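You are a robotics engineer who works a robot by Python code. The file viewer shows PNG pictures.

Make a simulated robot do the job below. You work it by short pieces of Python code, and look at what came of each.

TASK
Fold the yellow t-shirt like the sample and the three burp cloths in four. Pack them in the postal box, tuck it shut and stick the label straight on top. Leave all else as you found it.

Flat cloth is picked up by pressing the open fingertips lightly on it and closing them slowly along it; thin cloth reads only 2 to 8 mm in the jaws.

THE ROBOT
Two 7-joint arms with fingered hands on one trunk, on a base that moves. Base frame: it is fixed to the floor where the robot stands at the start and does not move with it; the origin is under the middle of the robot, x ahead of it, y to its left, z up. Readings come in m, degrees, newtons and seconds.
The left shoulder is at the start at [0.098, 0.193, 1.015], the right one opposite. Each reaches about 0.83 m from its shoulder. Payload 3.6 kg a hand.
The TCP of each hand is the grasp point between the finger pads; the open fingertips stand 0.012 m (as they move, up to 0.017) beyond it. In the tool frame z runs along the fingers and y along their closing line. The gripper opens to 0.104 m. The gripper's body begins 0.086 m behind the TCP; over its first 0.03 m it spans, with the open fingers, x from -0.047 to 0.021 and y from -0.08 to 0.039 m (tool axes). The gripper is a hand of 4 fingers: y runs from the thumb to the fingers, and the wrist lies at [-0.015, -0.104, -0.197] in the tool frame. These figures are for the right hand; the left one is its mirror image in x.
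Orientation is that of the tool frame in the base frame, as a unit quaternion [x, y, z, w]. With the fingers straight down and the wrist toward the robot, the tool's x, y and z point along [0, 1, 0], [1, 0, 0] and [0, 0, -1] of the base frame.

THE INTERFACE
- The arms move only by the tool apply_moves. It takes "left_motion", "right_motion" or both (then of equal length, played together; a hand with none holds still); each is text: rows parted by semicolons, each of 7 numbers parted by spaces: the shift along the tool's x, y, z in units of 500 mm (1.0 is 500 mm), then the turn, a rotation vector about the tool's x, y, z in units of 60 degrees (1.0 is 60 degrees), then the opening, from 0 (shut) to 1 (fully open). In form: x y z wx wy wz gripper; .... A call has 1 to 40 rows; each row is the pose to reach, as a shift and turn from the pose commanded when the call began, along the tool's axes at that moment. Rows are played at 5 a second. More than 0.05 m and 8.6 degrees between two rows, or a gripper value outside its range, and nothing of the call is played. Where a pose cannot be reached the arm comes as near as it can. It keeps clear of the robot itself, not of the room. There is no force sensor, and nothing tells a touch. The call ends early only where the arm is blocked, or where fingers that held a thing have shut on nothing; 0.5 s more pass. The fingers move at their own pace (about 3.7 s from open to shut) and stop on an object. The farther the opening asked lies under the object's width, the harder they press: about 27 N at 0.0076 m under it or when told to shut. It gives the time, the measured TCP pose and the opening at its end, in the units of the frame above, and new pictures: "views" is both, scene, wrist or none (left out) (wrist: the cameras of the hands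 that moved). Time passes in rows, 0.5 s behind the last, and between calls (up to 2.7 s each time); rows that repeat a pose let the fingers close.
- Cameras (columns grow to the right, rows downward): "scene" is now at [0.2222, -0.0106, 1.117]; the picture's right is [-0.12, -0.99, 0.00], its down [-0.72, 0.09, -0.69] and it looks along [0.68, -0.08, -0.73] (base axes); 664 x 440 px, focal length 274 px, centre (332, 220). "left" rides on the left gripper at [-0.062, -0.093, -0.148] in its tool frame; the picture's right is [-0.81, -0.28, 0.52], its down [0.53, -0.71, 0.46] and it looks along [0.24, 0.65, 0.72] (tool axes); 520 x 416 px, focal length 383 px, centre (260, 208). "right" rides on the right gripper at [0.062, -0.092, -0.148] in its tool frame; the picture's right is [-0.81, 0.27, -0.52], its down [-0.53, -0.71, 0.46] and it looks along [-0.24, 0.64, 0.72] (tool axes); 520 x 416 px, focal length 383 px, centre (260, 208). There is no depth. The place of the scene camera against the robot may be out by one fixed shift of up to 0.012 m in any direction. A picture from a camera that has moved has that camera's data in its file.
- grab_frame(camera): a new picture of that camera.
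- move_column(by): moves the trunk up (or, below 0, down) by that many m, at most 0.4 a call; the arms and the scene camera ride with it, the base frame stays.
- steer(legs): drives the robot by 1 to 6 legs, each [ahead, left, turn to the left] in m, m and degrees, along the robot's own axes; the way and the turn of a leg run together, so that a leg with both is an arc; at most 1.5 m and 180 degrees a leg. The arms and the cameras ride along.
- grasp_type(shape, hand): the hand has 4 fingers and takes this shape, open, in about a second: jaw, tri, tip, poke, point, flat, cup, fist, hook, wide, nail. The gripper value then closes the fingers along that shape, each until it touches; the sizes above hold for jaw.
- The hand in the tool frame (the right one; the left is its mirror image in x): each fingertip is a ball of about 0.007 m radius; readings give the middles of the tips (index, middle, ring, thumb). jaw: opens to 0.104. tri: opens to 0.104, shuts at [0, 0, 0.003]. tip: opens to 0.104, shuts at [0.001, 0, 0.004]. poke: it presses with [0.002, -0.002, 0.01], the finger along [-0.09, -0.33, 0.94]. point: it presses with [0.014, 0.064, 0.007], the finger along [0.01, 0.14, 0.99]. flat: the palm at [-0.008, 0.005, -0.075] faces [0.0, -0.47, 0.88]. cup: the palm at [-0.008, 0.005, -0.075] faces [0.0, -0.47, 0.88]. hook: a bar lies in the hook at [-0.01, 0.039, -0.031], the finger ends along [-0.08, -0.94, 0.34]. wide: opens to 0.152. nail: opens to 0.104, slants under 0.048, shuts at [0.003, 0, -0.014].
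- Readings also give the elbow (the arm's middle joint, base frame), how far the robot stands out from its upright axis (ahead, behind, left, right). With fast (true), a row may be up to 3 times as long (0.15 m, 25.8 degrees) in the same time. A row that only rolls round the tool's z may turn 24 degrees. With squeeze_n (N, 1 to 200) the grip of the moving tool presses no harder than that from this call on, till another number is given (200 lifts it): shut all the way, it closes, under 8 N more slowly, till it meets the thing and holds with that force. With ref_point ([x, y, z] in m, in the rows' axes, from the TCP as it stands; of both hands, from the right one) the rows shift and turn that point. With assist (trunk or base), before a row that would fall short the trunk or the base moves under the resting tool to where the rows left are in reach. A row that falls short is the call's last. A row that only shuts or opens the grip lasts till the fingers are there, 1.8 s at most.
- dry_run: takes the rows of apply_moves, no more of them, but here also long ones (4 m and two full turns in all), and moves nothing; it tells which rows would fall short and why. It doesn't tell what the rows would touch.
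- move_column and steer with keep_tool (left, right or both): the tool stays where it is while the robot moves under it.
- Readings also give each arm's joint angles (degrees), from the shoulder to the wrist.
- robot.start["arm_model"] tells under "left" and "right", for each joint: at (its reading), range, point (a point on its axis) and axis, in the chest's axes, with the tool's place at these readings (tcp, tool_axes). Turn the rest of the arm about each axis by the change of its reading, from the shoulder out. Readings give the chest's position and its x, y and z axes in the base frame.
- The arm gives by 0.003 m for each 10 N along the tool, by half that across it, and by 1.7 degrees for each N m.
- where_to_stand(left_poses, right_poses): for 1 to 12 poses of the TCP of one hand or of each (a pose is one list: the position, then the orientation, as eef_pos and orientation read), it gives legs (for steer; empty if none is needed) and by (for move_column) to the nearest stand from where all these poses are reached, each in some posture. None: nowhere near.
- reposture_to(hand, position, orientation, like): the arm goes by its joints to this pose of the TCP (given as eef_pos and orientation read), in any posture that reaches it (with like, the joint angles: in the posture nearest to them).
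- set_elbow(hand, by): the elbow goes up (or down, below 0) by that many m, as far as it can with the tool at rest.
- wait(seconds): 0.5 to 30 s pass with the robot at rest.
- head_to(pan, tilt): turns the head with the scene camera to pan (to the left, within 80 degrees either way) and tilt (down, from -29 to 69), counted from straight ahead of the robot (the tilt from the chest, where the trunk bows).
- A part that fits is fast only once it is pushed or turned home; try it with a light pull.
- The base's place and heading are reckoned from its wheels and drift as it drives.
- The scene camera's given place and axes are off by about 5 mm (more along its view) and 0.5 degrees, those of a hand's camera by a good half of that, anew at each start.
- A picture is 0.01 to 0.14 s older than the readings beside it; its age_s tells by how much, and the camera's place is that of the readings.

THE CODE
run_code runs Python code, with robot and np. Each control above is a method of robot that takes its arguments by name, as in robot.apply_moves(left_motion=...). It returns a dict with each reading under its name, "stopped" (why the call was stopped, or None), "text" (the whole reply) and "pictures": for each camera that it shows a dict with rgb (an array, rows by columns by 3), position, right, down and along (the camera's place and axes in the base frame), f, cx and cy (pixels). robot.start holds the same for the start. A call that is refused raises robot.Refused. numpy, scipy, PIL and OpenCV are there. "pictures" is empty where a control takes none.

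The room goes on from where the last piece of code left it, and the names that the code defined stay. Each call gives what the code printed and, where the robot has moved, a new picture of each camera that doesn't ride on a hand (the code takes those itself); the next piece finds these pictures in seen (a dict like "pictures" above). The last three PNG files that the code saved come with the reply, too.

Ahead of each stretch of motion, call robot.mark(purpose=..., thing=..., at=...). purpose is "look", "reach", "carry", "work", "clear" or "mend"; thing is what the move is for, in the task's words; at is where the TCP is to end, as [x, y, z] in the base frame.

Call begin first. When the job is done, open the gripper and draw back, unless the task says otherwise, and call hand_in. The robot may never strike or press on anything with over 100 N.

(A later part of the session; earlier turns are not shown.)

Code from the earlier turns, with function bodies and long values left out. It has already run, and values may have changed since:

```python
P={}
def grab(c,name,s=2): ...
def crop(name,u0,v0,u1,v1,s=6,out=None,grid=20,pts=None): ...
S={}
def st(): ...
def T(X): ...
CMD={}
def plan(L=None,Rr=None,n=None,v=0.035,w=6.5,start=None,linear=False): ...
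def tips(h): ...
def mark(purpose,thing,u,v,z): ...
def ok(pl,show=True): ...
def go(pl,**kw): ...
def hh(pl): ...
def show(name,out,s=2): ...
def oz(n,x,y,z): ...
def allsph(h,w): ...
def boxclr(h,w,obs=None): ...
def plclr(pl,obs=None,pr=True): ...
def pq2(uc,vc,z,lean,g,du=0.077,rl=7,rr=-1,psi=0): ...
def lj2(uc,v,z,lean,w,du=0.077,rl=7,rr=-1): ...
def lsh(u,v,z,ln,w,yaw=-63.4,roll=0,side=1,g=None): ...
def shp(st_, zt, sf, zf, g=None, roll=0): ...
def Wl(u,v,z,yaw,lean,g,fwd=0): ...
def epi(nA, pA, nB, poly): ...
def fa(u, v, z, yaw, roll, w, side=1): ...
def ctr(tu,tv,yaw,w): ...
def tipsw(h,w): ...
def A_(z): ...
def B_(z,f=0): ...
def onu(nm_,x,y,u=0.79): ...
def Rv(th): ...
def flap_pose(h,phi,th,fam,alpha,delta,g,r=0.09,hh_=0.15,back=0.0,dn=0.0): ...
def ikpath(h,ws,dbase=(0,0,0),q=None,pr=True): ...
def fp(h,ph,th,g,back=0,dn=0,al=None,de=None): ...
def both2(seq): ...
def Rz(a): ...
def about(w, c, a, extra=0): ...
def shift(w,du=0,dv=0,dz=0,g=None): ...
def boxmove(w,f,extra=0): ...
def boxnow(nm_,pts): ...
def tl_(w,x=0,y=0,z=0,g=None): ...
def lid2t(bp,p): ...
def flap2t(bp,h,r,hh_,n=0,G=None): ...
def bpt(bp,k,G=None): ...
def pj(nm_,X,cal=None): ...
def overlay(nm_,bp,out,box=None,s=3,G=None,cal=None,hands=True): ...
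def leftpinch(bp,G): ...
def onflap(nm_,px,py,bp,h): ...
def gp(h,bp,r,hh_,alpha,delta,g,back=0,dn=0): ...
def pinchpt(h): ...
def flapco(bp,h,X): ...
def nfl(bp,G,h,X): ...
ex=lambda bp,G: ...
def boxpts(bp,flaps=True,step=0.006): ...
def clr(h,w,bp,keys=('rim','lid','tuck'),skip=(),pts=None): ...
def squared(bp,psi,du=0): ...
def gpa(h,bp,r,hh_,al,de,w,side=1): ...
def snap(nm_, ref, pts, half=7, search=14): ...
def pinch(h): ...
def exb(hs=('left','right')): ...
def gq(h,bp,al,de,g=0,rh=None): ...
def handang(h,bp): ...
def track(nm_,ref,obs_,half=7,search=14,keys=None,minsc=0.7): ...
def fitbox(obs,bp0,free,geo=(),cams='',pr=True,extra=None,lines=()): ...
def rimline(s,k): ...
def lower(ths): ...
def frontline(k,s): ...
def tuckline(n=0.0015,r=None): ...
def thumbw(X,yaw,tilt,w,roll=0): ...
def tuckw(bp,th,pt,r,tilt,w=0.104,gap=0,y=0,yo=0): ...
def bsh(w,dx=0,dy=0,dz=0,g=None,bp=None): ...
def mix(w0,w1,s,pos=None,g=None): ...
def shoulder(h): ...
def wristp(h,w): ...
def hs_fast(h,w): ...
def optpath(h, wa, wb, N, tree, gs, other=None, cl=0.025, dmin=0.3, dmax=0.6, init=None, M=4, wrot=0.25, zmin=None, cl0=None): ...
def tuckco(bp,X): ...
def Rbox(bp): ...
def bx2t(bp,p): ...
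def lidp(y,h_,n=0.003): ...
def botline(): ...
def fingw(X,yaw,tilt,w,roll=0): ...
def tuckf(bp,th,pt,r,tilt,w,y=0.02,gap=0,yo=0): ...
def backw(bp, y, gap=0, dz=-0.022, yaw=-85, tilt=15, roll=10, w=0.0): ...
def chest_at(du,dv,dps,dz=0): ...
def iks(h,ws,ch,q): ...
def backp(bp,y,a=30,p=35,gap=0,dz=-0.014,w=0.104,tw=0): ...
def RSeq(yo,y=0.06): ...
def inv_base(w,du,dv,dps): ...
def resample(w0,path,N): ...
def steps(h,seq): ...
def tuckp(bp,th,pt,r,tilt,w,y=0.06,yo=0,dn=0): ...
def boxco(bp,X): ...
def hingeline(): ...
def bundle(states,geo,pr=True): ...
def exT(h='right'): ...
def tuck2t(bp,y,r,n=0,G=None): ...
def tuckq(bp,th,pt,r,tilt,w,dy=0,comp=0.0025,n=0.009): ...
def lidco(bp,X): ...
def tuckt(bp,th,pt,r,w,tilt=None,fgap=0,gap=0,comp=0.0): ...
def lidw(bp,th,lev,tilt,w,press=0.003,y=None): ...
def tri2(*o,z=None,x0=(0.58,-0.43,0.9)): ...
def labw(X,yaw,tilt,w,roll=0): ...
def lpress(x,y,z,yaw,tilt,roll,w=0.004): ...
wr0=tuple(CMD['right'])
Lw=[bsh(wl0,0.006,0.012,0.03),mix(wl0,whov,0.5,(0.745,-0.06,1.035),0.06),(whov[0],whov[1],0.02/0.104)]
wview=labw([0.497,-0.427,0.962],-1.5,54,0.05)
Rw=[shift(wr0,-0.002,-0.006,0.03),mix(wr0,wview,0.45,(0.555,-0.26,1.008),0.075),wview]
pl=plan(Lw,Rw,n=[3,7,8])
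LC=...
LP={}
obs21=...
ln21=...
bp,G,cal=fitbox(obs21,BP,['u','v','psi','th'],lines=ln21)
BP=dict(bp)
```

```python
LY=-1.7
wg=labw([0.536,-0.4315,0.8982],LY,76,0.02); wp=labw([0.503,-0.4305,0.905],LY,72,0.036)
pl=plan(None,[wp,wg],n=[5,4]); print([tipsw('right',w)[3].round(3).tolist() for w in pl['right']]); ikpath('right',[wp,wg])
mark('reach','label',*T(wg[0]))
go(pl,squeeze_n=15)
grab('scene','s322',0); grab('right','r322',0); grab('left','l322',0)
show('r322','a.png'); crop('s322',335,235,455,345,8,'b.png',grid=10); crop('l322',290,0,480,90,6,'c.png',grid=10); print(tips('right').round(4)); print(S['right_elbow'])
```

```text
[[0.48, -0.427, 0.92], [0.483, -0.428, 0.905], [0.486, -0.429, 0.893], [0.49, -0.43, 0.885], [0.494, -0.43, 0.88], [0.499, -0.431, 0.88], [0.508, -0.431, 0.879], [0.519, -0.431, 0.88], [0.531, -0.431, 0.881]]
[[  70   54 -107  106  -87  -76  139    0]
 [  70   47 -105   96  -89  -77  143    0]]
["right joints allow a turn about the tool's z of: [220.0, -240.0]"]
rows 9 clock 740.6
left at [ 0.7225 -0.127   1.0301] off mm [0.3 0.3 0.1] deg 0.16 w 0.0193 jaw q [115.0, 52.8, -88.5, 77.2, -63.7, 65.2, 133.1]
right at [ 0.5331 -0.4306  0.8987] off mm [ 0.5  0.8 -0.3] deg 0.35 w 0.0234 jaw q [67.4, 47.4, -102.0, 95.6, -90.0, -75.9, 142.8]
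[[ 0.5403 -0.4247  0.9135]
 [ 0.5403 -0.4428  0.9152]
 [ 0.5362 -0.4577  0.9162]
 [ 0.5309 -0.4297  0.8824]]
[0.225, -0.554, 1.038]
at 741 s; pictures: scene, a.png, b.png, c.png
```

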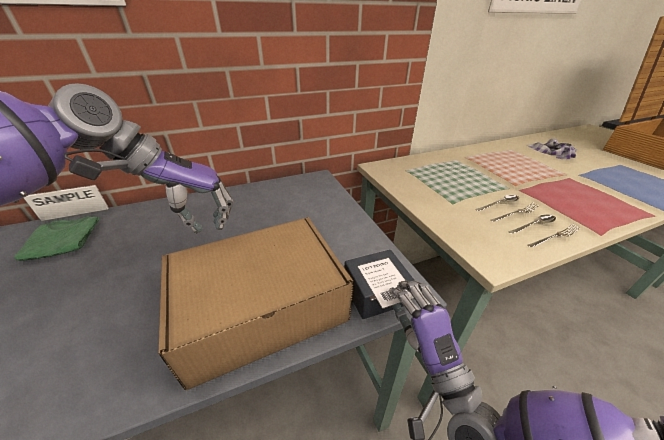

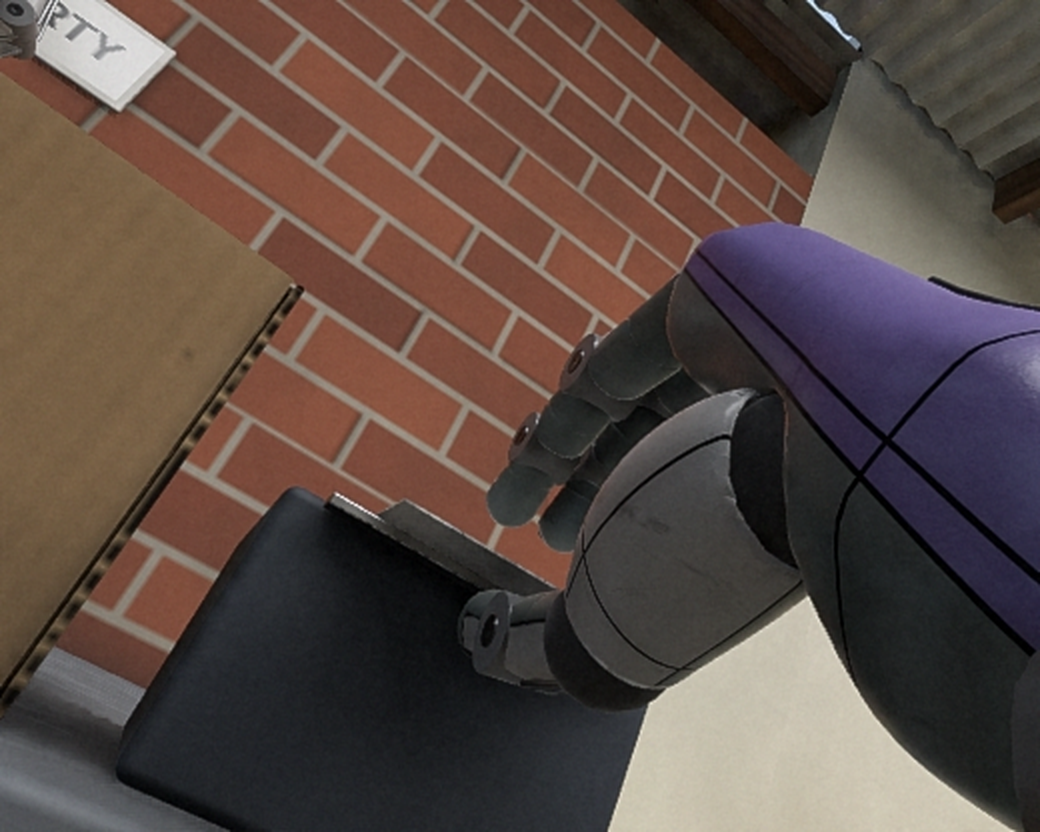

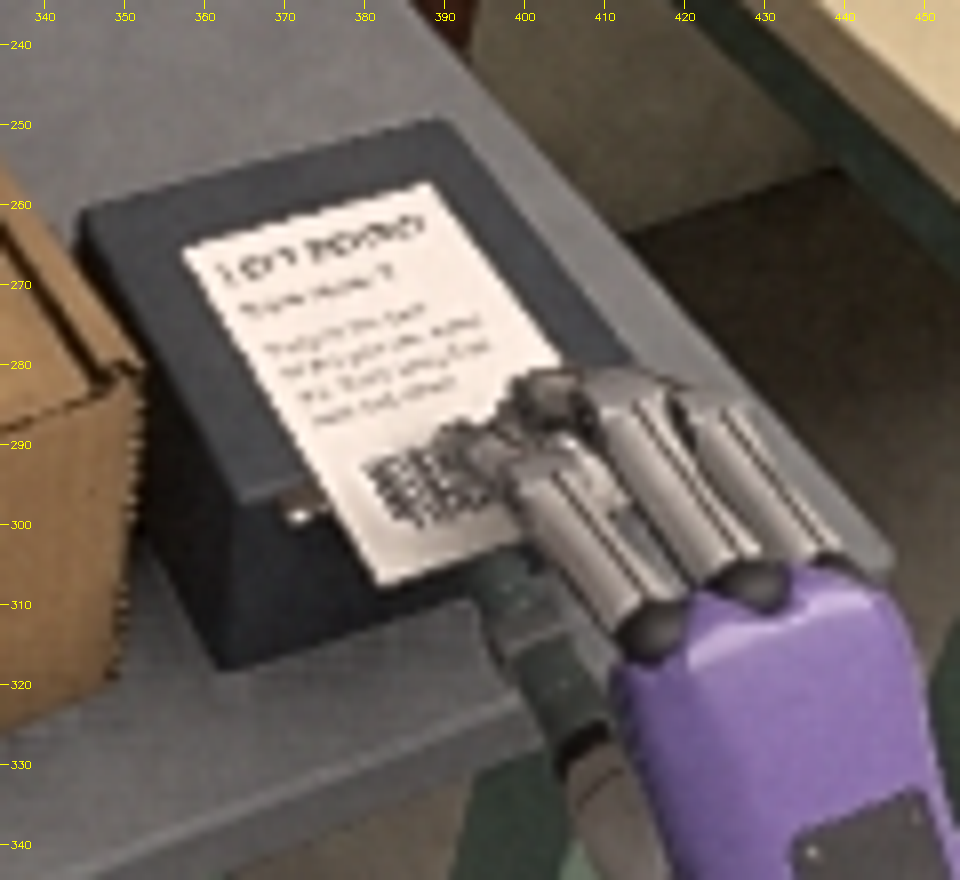

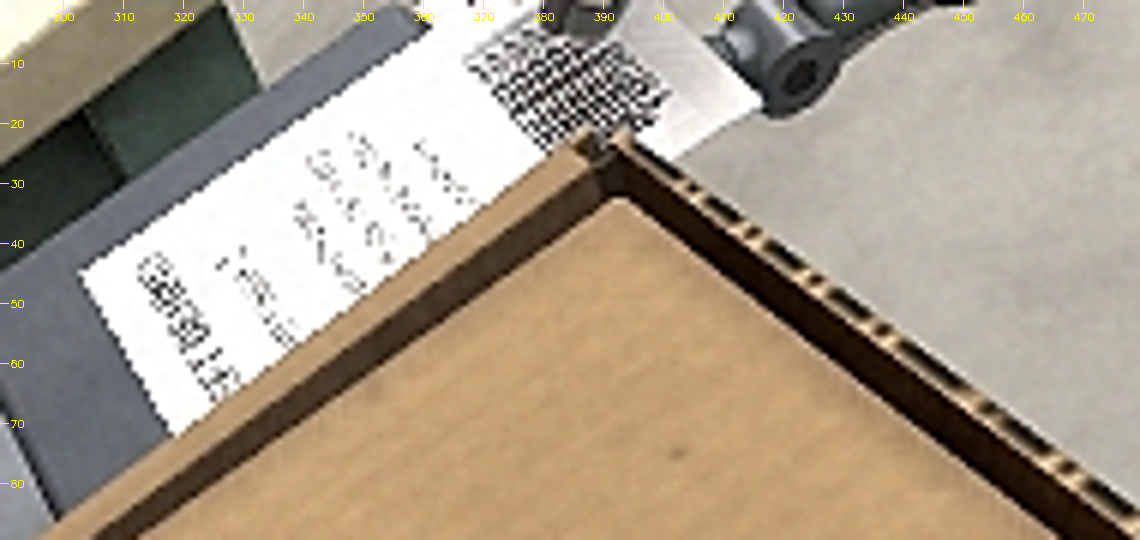

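```python
nl=tri2(('r321',130,348.7),('r322',202,249.5),('l321',416.8,15.8),('s315',382.2,308.2)); print(nl)
zl=nl[0][2]
wg2=labw([0.5375,-0.4315,zl],LY,77,0.0)
w1=shift(wg2,-0.006,0,0.007); w2=labw([0.522,-0.4315,zl+0.028],LY,80,0.0)
pl=plan(None,[wg2,None,w1,w2],n=[4,2,3,3])
mark('work','label',*T(w2[0]))
go(pl,squeeze_n=15)
grab('scene','s323',0); grab('right','r323',0); grab('left','l323',0)
show('r323','a.png'); crop('s323',335,235,455,345,8,'b.png',grid=10); crop('l323',290,0,480,90,6,'c.png',grid=10); print(S['right_fingertips'])
```

```text
(array([ 0.5255, -0.3971,  0.8968]), np.float64(1.9))
["right joints allow a turn about the tool's z of: [220.0, -190.0]"]
rows 12 clock 743.9
left at [ 0.7224 -0.1271  1.0302] off mm [0.2 0.2 0.2] deg 0.26 w 0.0193 jaw q [115.0, 52.8, -88.5, 77.2, -63.7, 65.2, 133.0]
right at [ 0.518  -0.4312  0.9252] off mm [-0.5  0.2 -0.2] deg 0.08 w 0.0 jaw q [68.2, 49.9, -103.0, 99.6, -92.4, -79.3, 142.0]
[[0.0024, 0.0039, 0.0036], [-0.011, 0.005, 0.0027], [-0.0264, -0.0003, -0.0003], [-0.0013, -0.0053, 0.0017]]
at 744 s; pictures: scene, a.png, b.png, c.png
```

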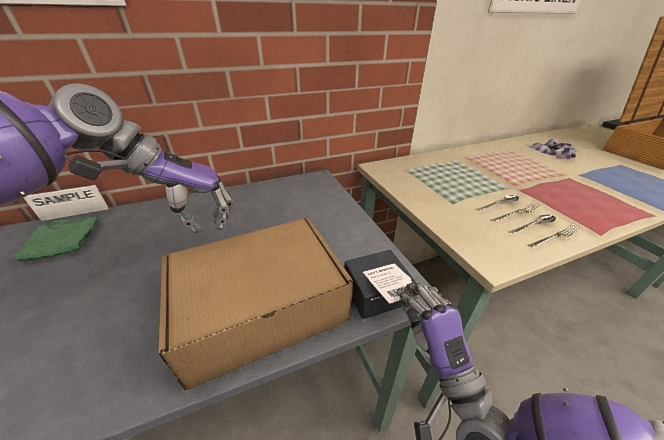

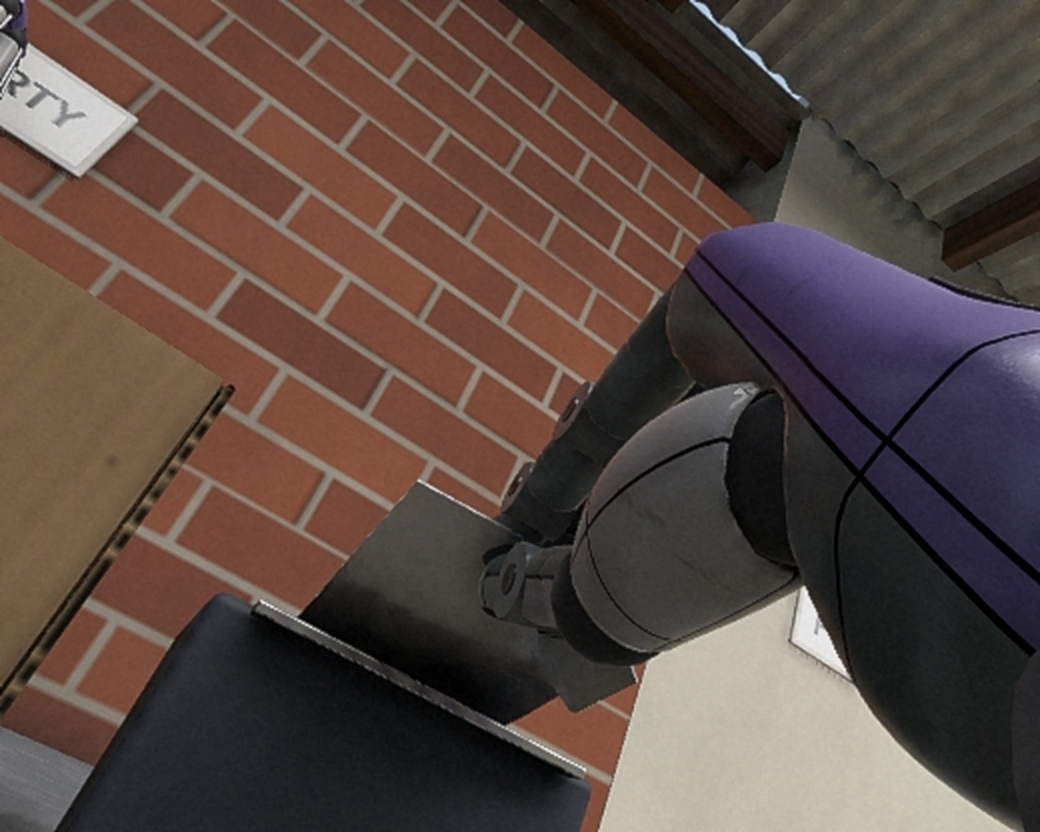

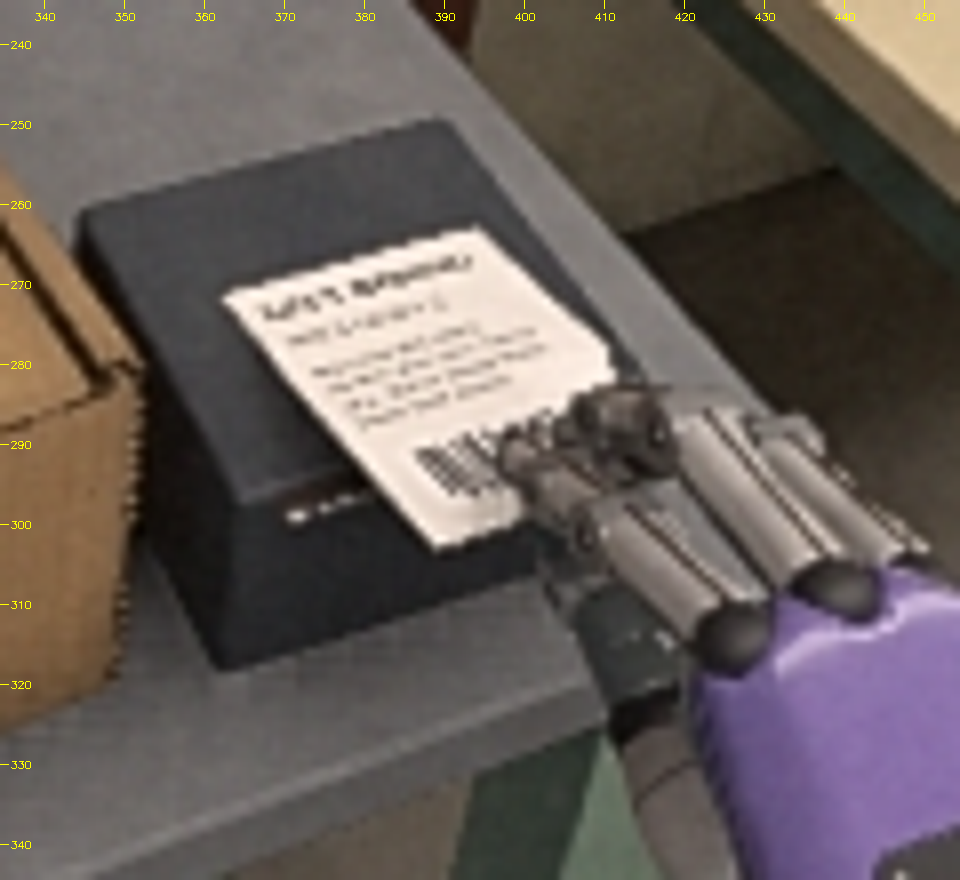

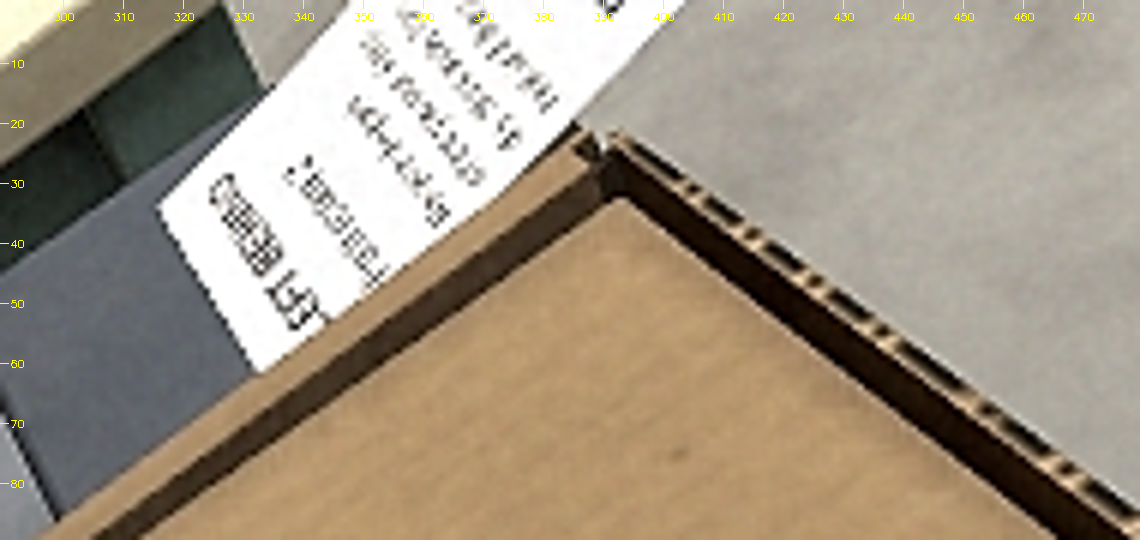

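```python
PS=BP['psi']
wa=labw([0.527,-0.428,0.975],0,82,0); wb_=labw([0.548,-0.385,1.03],1,82,0); wc=labw(bx2t(BP,[-0.19,0.0,0.075]),PS,80,0)
pl=plan(None,[wa,wb_,wc],n=[3,3,8]); ikpath('right',[wa,wb_,wc]); print(steps('right',pl['right']),hh(pl).min())
mark('carry','label',*T(wc[0]))
go(pl)
grab('scene','s324',0); grab('right','r324',0); grab('left','l324',0)
show('r324','a.png'); crop('s324',150,190,430,400,4,'b.png',grid=20); show('l324','c.png'); print(S['right_fingertips'])
```

```text
[[  72   54 -102  107  -92  -76  140    0]
 [  77   52  -99  117  -84  -71  129    0]
 [  72   20  -98  108  -75  -74  106    0]]
(np.float64(0.031), np.float64(0.9)) 0.11586585216927028
["right joints allow a turn about the tool's z of: [150.0, -150.0]"]
rows 14 clock 747.2
left at [ 0.7224 -0.127   1.0304] off mm [0.2 0.3 0.4] deg 0.26 w 0.0193 jaw q [115.2, 52.8, -88.5, 77.3, -63.7, 65.3, 133.1]
right at [ 0.5853 -0.1902  1.0211] off mm [-0.3  1.2 -0.5] deg 0.2 w 0.0 jaw q [72.2, 19.4, -97.8, 107.9, -74.9, -74.6, 105.4]
[[0.0024, 0.0039, 0.0036], [-0.011, 0.005, 0.0027], [-0.0275, -0.0024, -0.0009], [-0.0013, -0.0053, 0.0017]]
at 747 s; pictures: scene, a.png, b.png, c.png
```

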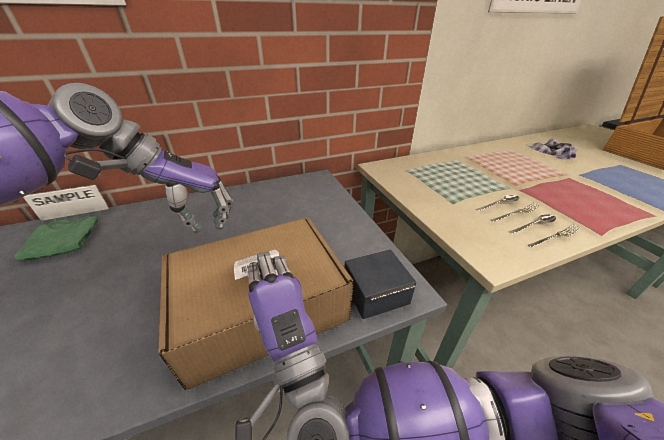

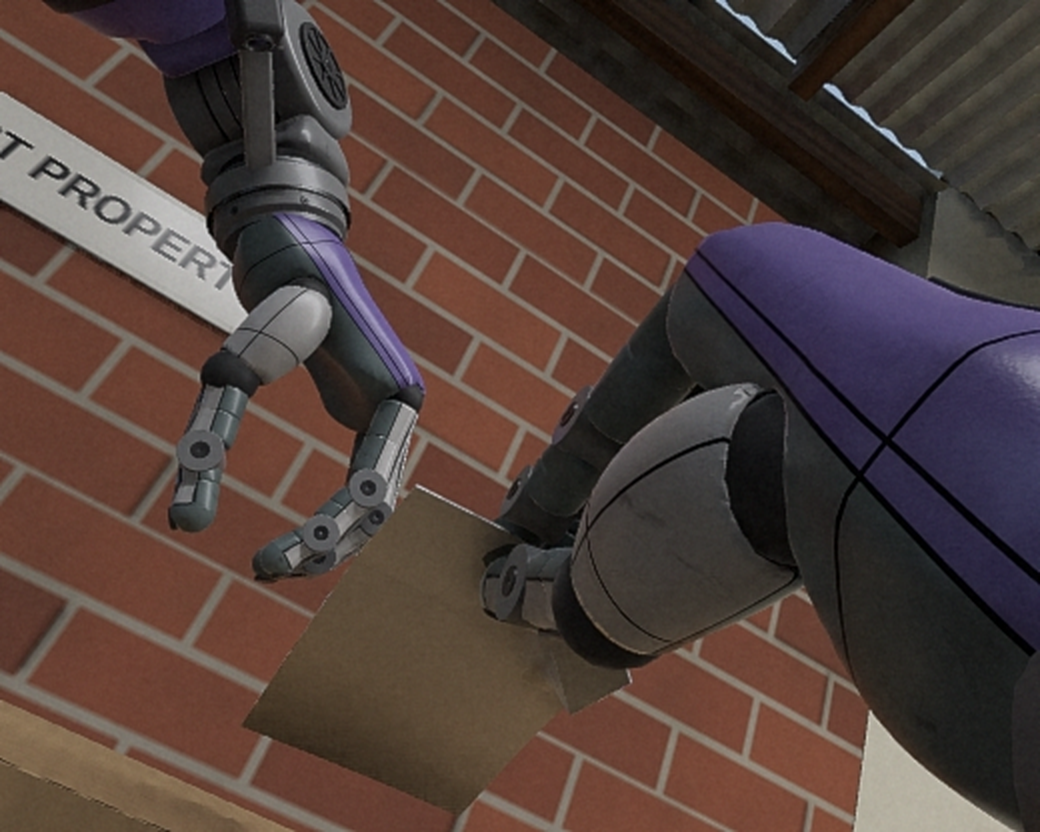

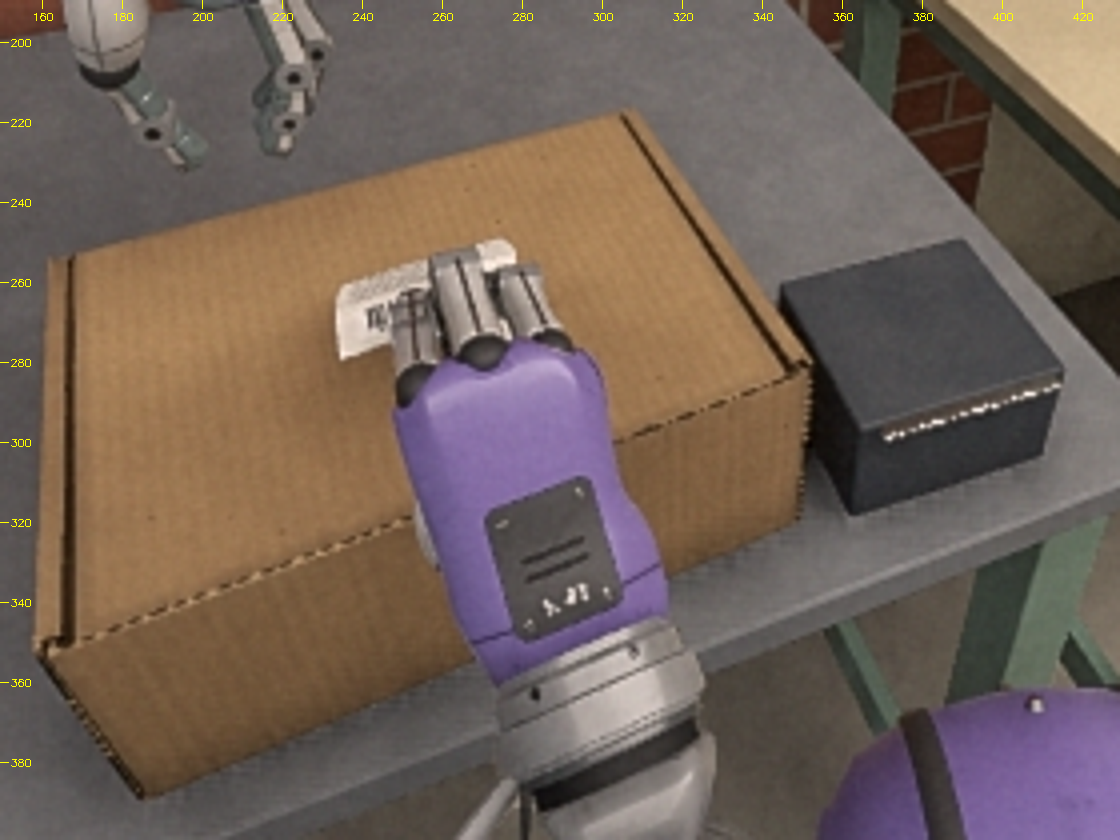

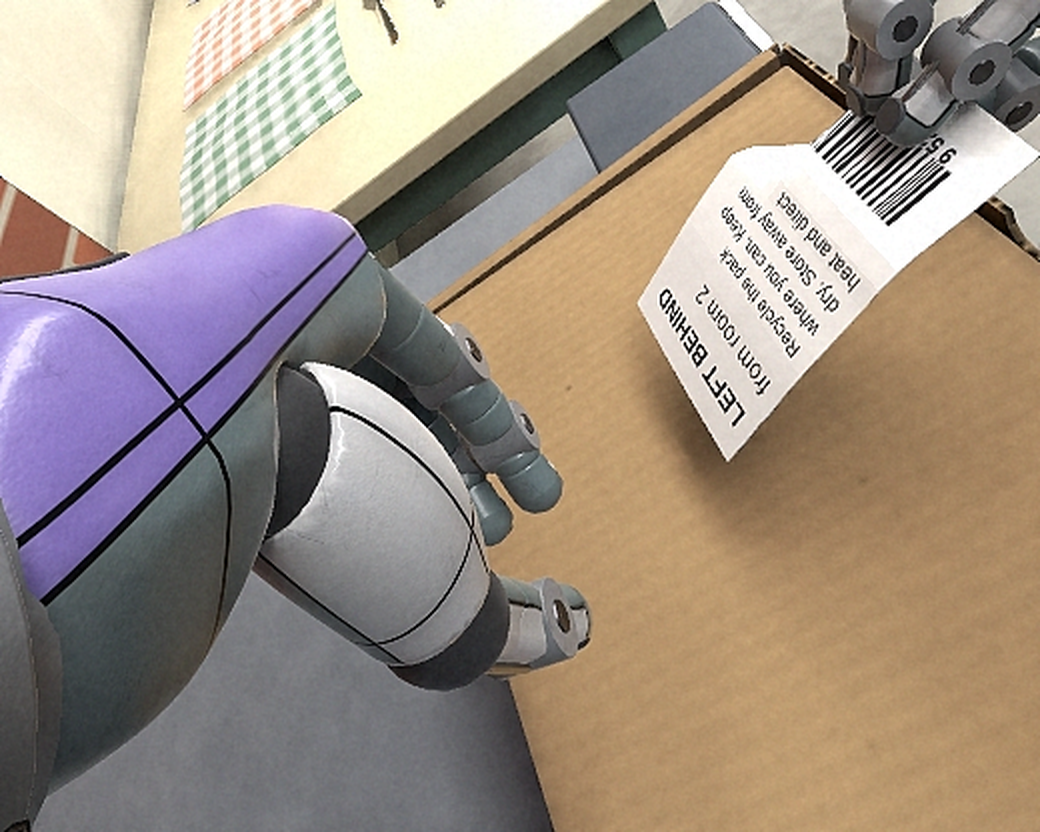

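```python
grab('left','l330',2); grab('right','r330',2); grab('scene','s330',2)
st()
print(tips('right'), tips('left'))
```

```text
clock 747.2
stopped None
left_eef_pos [0.7327, -0.0342, 1.0304]
left_orientation [0.997, 0.081, -0.001, 0.002]
left_width 0.0193
left_joint angles [115.2, 52.8, -88.5, 77.3, -63.7, 65.3, 133.1]
left_elbow [0.489, 0.231, 1.215]
right_eef_pos [0.6047, -0.1143, 1.0211]
right_orientation [0.491, 0.589, 0.492, 0.412]
right_width 0.0
right_joint angles [72.2, 19.4, -97.8, 107.9, -74.9, -74.6, 105.4]
right_elbow [0.325, -0.442, 1.005]
robot x, y, heading [0.1196, -0.1128, -14.8]
chest position [0.1596, -0.1208, 1.2195]
trunk travel left (down, up) [-0.442, 0.094]
stands out [0.63, 0.26, 0.49, 0.33]
[[ 0.5894 -0.1876  1.0243]
 [ 0.5894 -0.201   1.0256]
 [ 0.5854 -0.2177  1.019 ]
 [ 0.5861 -0.1915  1.0156]] [[ 0.7164 -0.1443  1.0264]
 [ 0.7342 -0.1425  1.0267]
 [ 0.7496 -0.1442  1.0306]
 [ 0.722  -0.109   1.0268]]
at 747 s; pictures: l330.png, r330.png, s330.png
```

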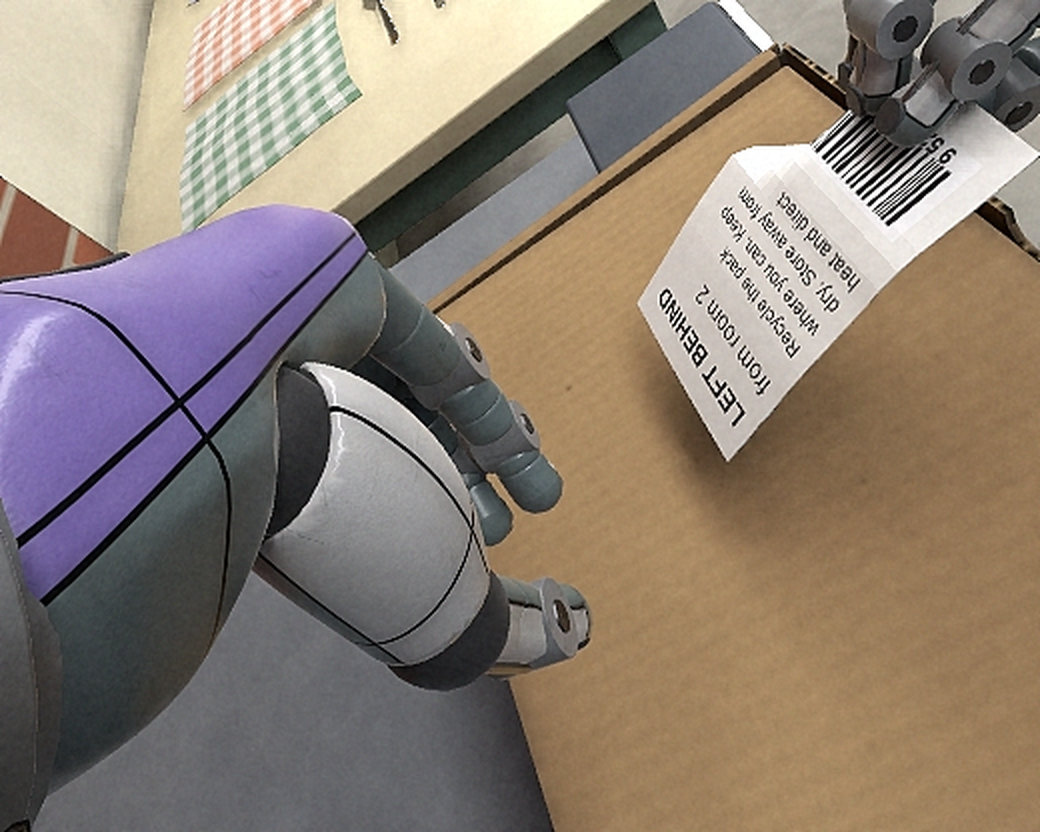

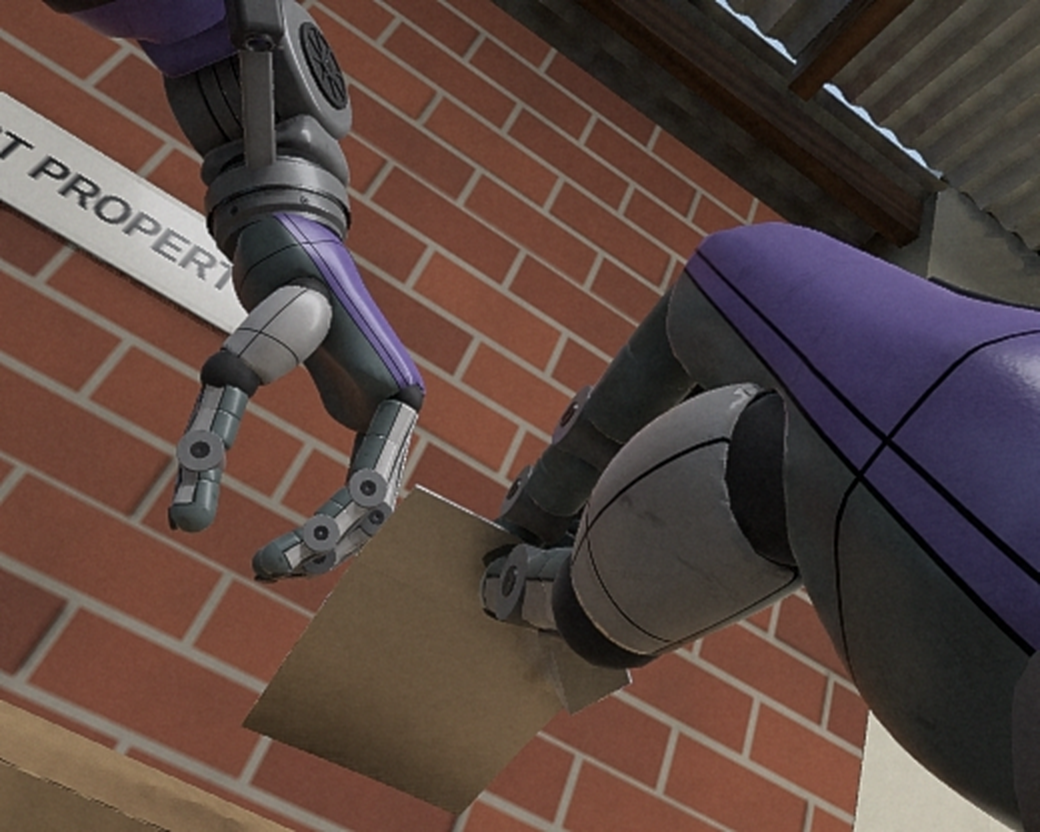

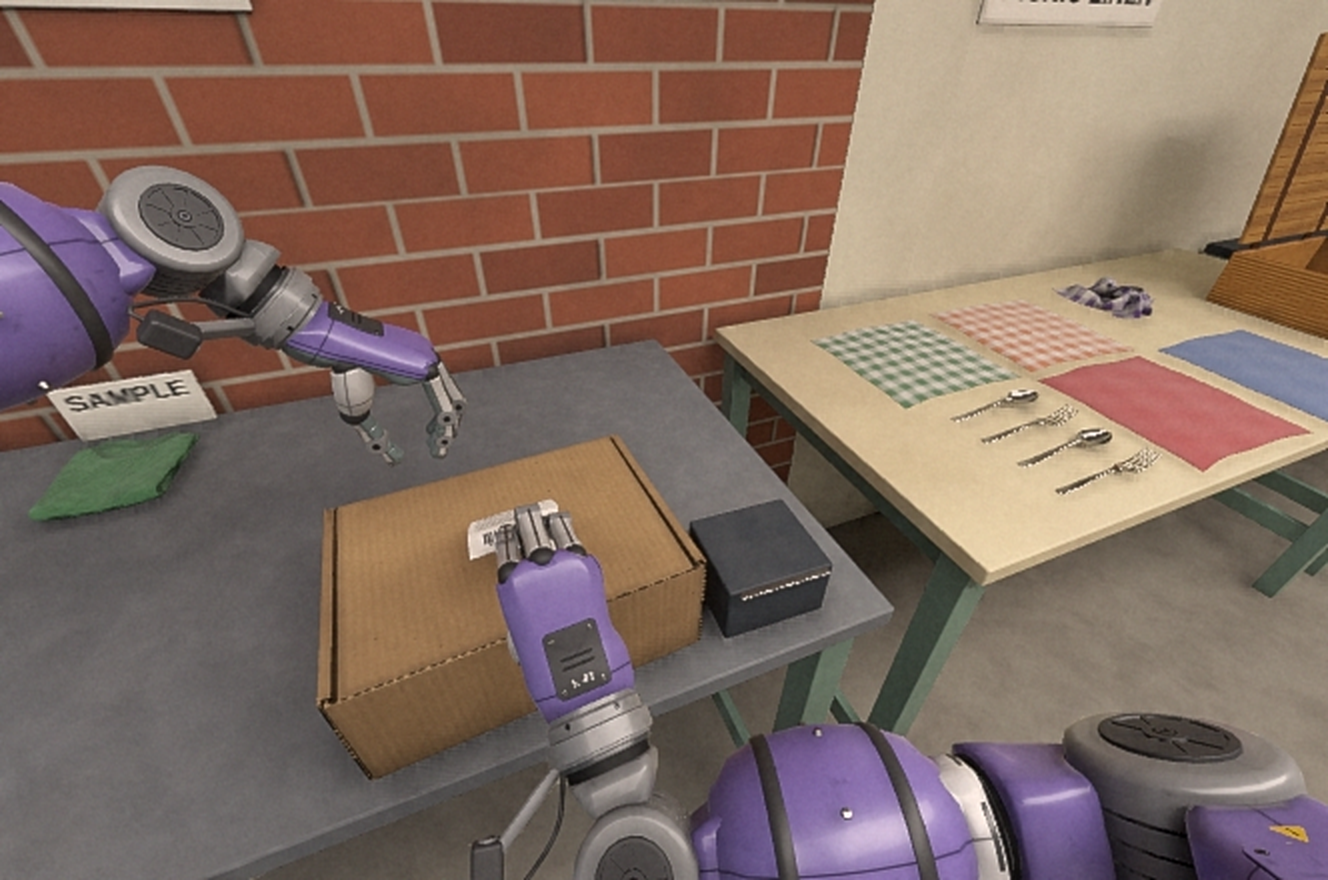

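```python
crop('l330',300,40,520,250,5,'a.png'); crop('r330',110,225,330,416,5,'b.png')
FL=tri2(('l330',363.7,230),('r330',121.6,361.6),x0=(0.65,-0.15,0.97)); FR=tri2(('l330',319,151.2),('r330',228.5,407.5),x0=(0.65,-0.22,0.97)); NL=tri2(('l330',519,77),('r330',207.5,242.3),x0=(0.58,-0.15,1.02))
for k,x in (('FL',FL),('FR',FR),('NL',NL)): print(k,x,boxco(BP,x[0]).round(4))
print(np.linalg.norm(FL[0]-FR[0]),np.linalg.norm(FL[0]-NL[0]))
print([boxco(BP,t).round(4) for t in tips('right')])
```

```text
FL (array([ 0.6726, -0.1597,  0.9705]), np.float64(0.5)) [-0.1049  0.0272  0.0245]
FR (array([ 0.6736, -0.2335,  0.9733]), np.float64(1.7)) [-0.1077 -0.0466  0.0273]
NL (array([ 0.5752, -0.159 ,  1.0228]), np.float64(1.6)) [-0.2021  0.0329  0.0768]
0.07385986731642565 0.11055559687324734
[array([-0.1895,  0.0037,  0.0783]), array([-0.1902, -0.0097,  0.0796]), array([-0.195 , -0.0263,  0.073 ]), array([-0.193 , -0.0001,  0.0696])]
at 747 s; pictures: a.png, b.png
```

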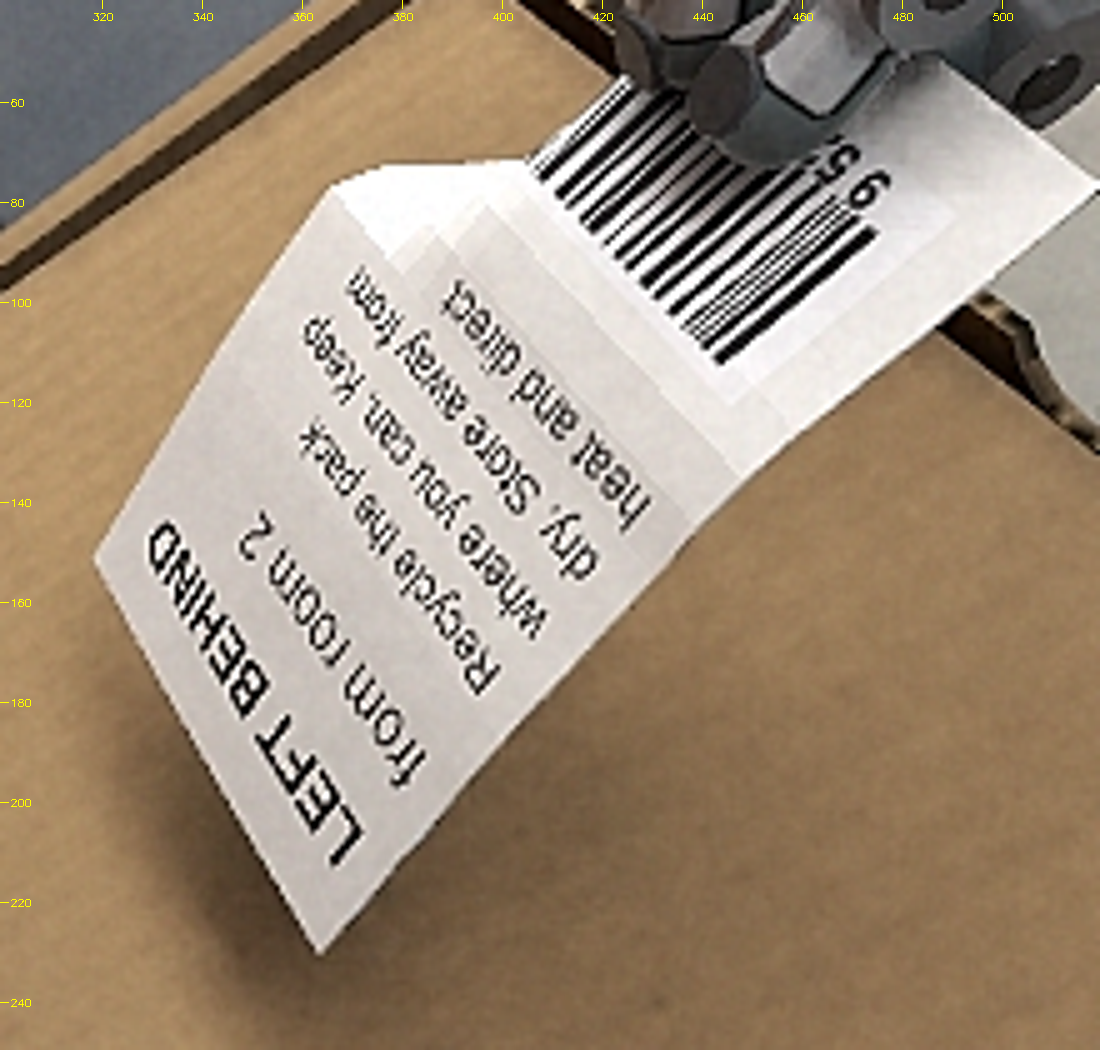

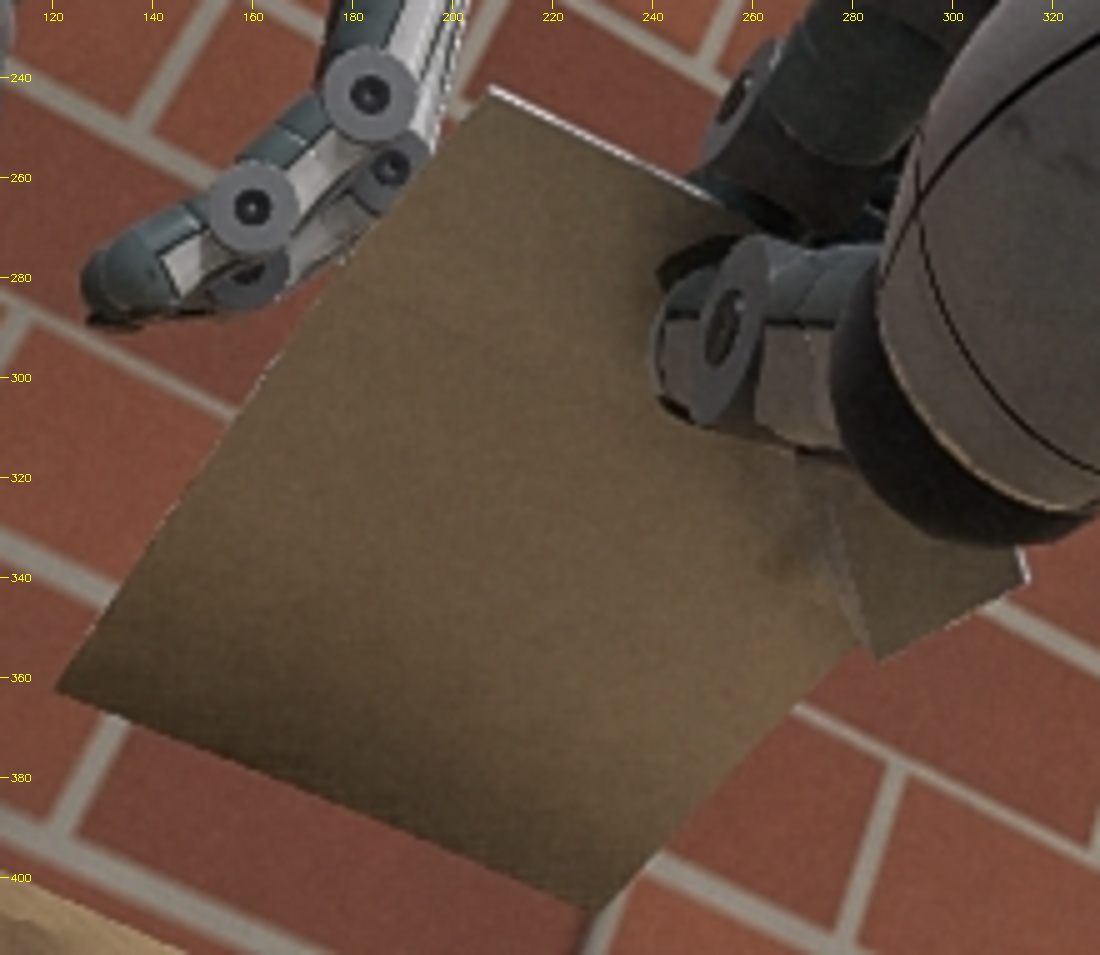

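```python
overlay('l330',BP,'a.png',None,2); overlay('s330',BP,'b.png',(140,200,370,400),5)
print(T(CMD['right'][0]),CMD['right'][2],T(CMD['left'][0]),CMD['left'][2])
```

```text
[ 0.5856 -0.1914  1.0216] 0.0 [ 0.7222 -0.1273  1.03  ] 0.19230769230769232
at 747 s; pictures: a.png, b.png
```

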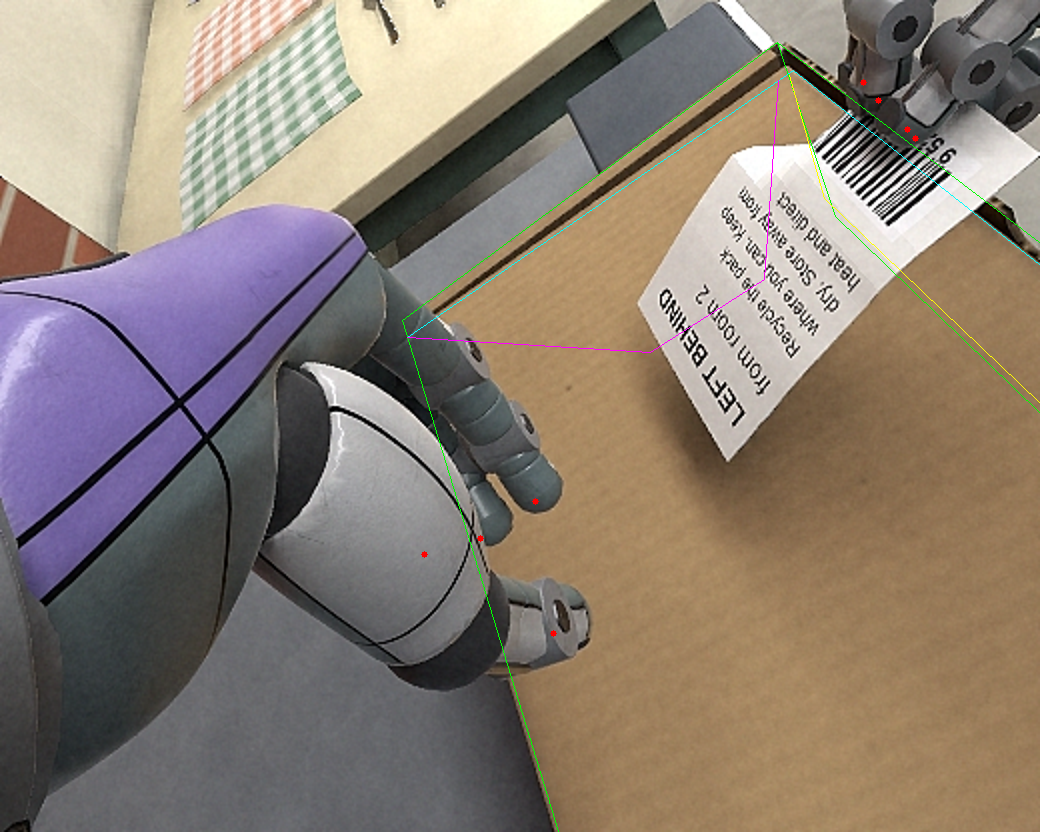

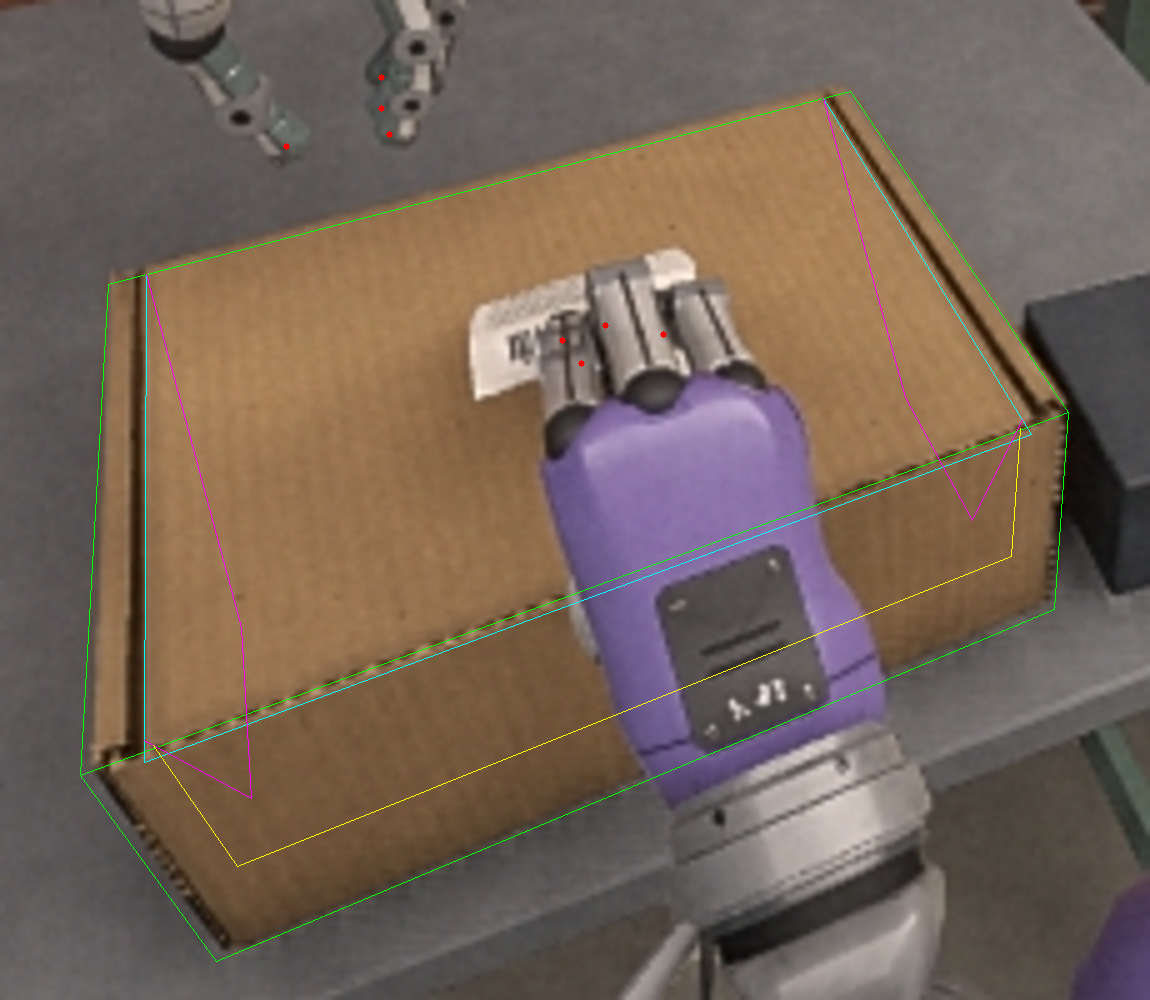

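```python
bp_=boxpts(BP,False)
w1=labw(bx2t(BP,[-0.1375,0.006,0.066]),5.3,75,0.0)
print(boxco(BP,T(CMD['right'][0]+CMD['right'][1].apply([0,0,0.0035]))), clr('right',w1,BP,('rim','lid'),pts=bp_))
pl=plan(None,[w1],n=[4]); print(ok(pl),hh(pl)); ikpath('right',pl['right'])
for y in(0.037,-0.037): print(pj('l330',bx2t(BP,[-0.056,y,0.01])), pj('l330',bx2t(BP,[-0.11,y,0.0])))
for tl,h in((60,0.028),(55,0.024),(50,0.02)):
    w=labw(bx2t(BP,[-0.152,0.006,h]),5.3,tl,0.0); print(tl,clr('right',w,BP,('rim','lid'),pts=bp_)); ikpath('right',[w])
print(boxco(BP,T(P['l330']['position'])))
```

```text
[-0.19  -0.     0.075] {'rim': (0.023, 38), 'lid': (0.031, 37)}
True [0.1031 0.0906 0.0784 0.066 ]
[[ 73  19 -97 106 -73 -73 107   0]
 [ 74  18 -96 104 -71 -71 107   0]
 [ 75  17 -96 102 -69 -69 108   0]
 [ 76  16 -95 100 -67 -67 109   0]]
[313.49   289.8094] [389.7775 253.2082]
[277.6538 210.6043] [340.9607 178.5746]
60 {'rim': (0.008, 36), 'lid': (0.013, 34)}
[[ 77  18 -95 107 -49 -66  98   0]]
55 {'rim': (0.01, 36), 'lid': (0.012, 34)}
[[ 79  18 -95 109 -40 -66  94   0]]
50 {'rim': (0.012, 35), 'lid': (0.012, 34)}
[[ 81  18 -95 110 -32 -67  91   0]]
[-0.1147  0.1513  0.2336]
at 747 s; pictures: scene
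```

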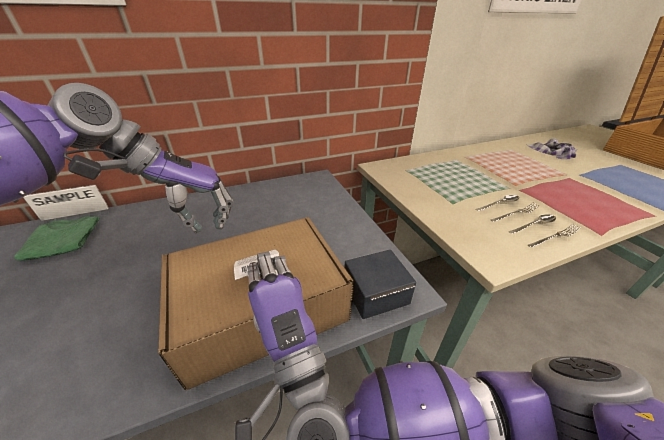

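```python
mark('carry','label',*T(w1[0]))
pl=plan(None,[w1],n=[5]); go(pl)
grab('left','l331',2); grab('right','r331',2)
print([boxco(BP,t).round(4) for t in tips('right')])
```

```text
["right joints allow a turn about the tool's z of: [120.0, -160.0]"]
rows 5 clock 748.6
left at [ 0.7224 -0.127   1.03  ] off mm [0.2 0.3 0. ] deg 0.16 w 0.0193 jaw q [115.1, 52.8, -88.5, 77.3, -63.7, 65.3, 133.1]
right at [ 0.6377 -0.1819  1.0124] off mm [-0.1  1.  -0.5] deg 0.21 w 0.0 jaw q [76.0, 15.7, -95.2, 100.0, -66.9, -67.1, 109.0]
[array([-0.1366,  0.0094,  0.0692]), array([-0.1366, -0.004 ,  0.0705]), array([-0.1413, -0.0207,  0.0642]), array([-0.1406,  0.0056,  0.0608])]
at 749 s; pictures: scene, l331.png, r331.png
```

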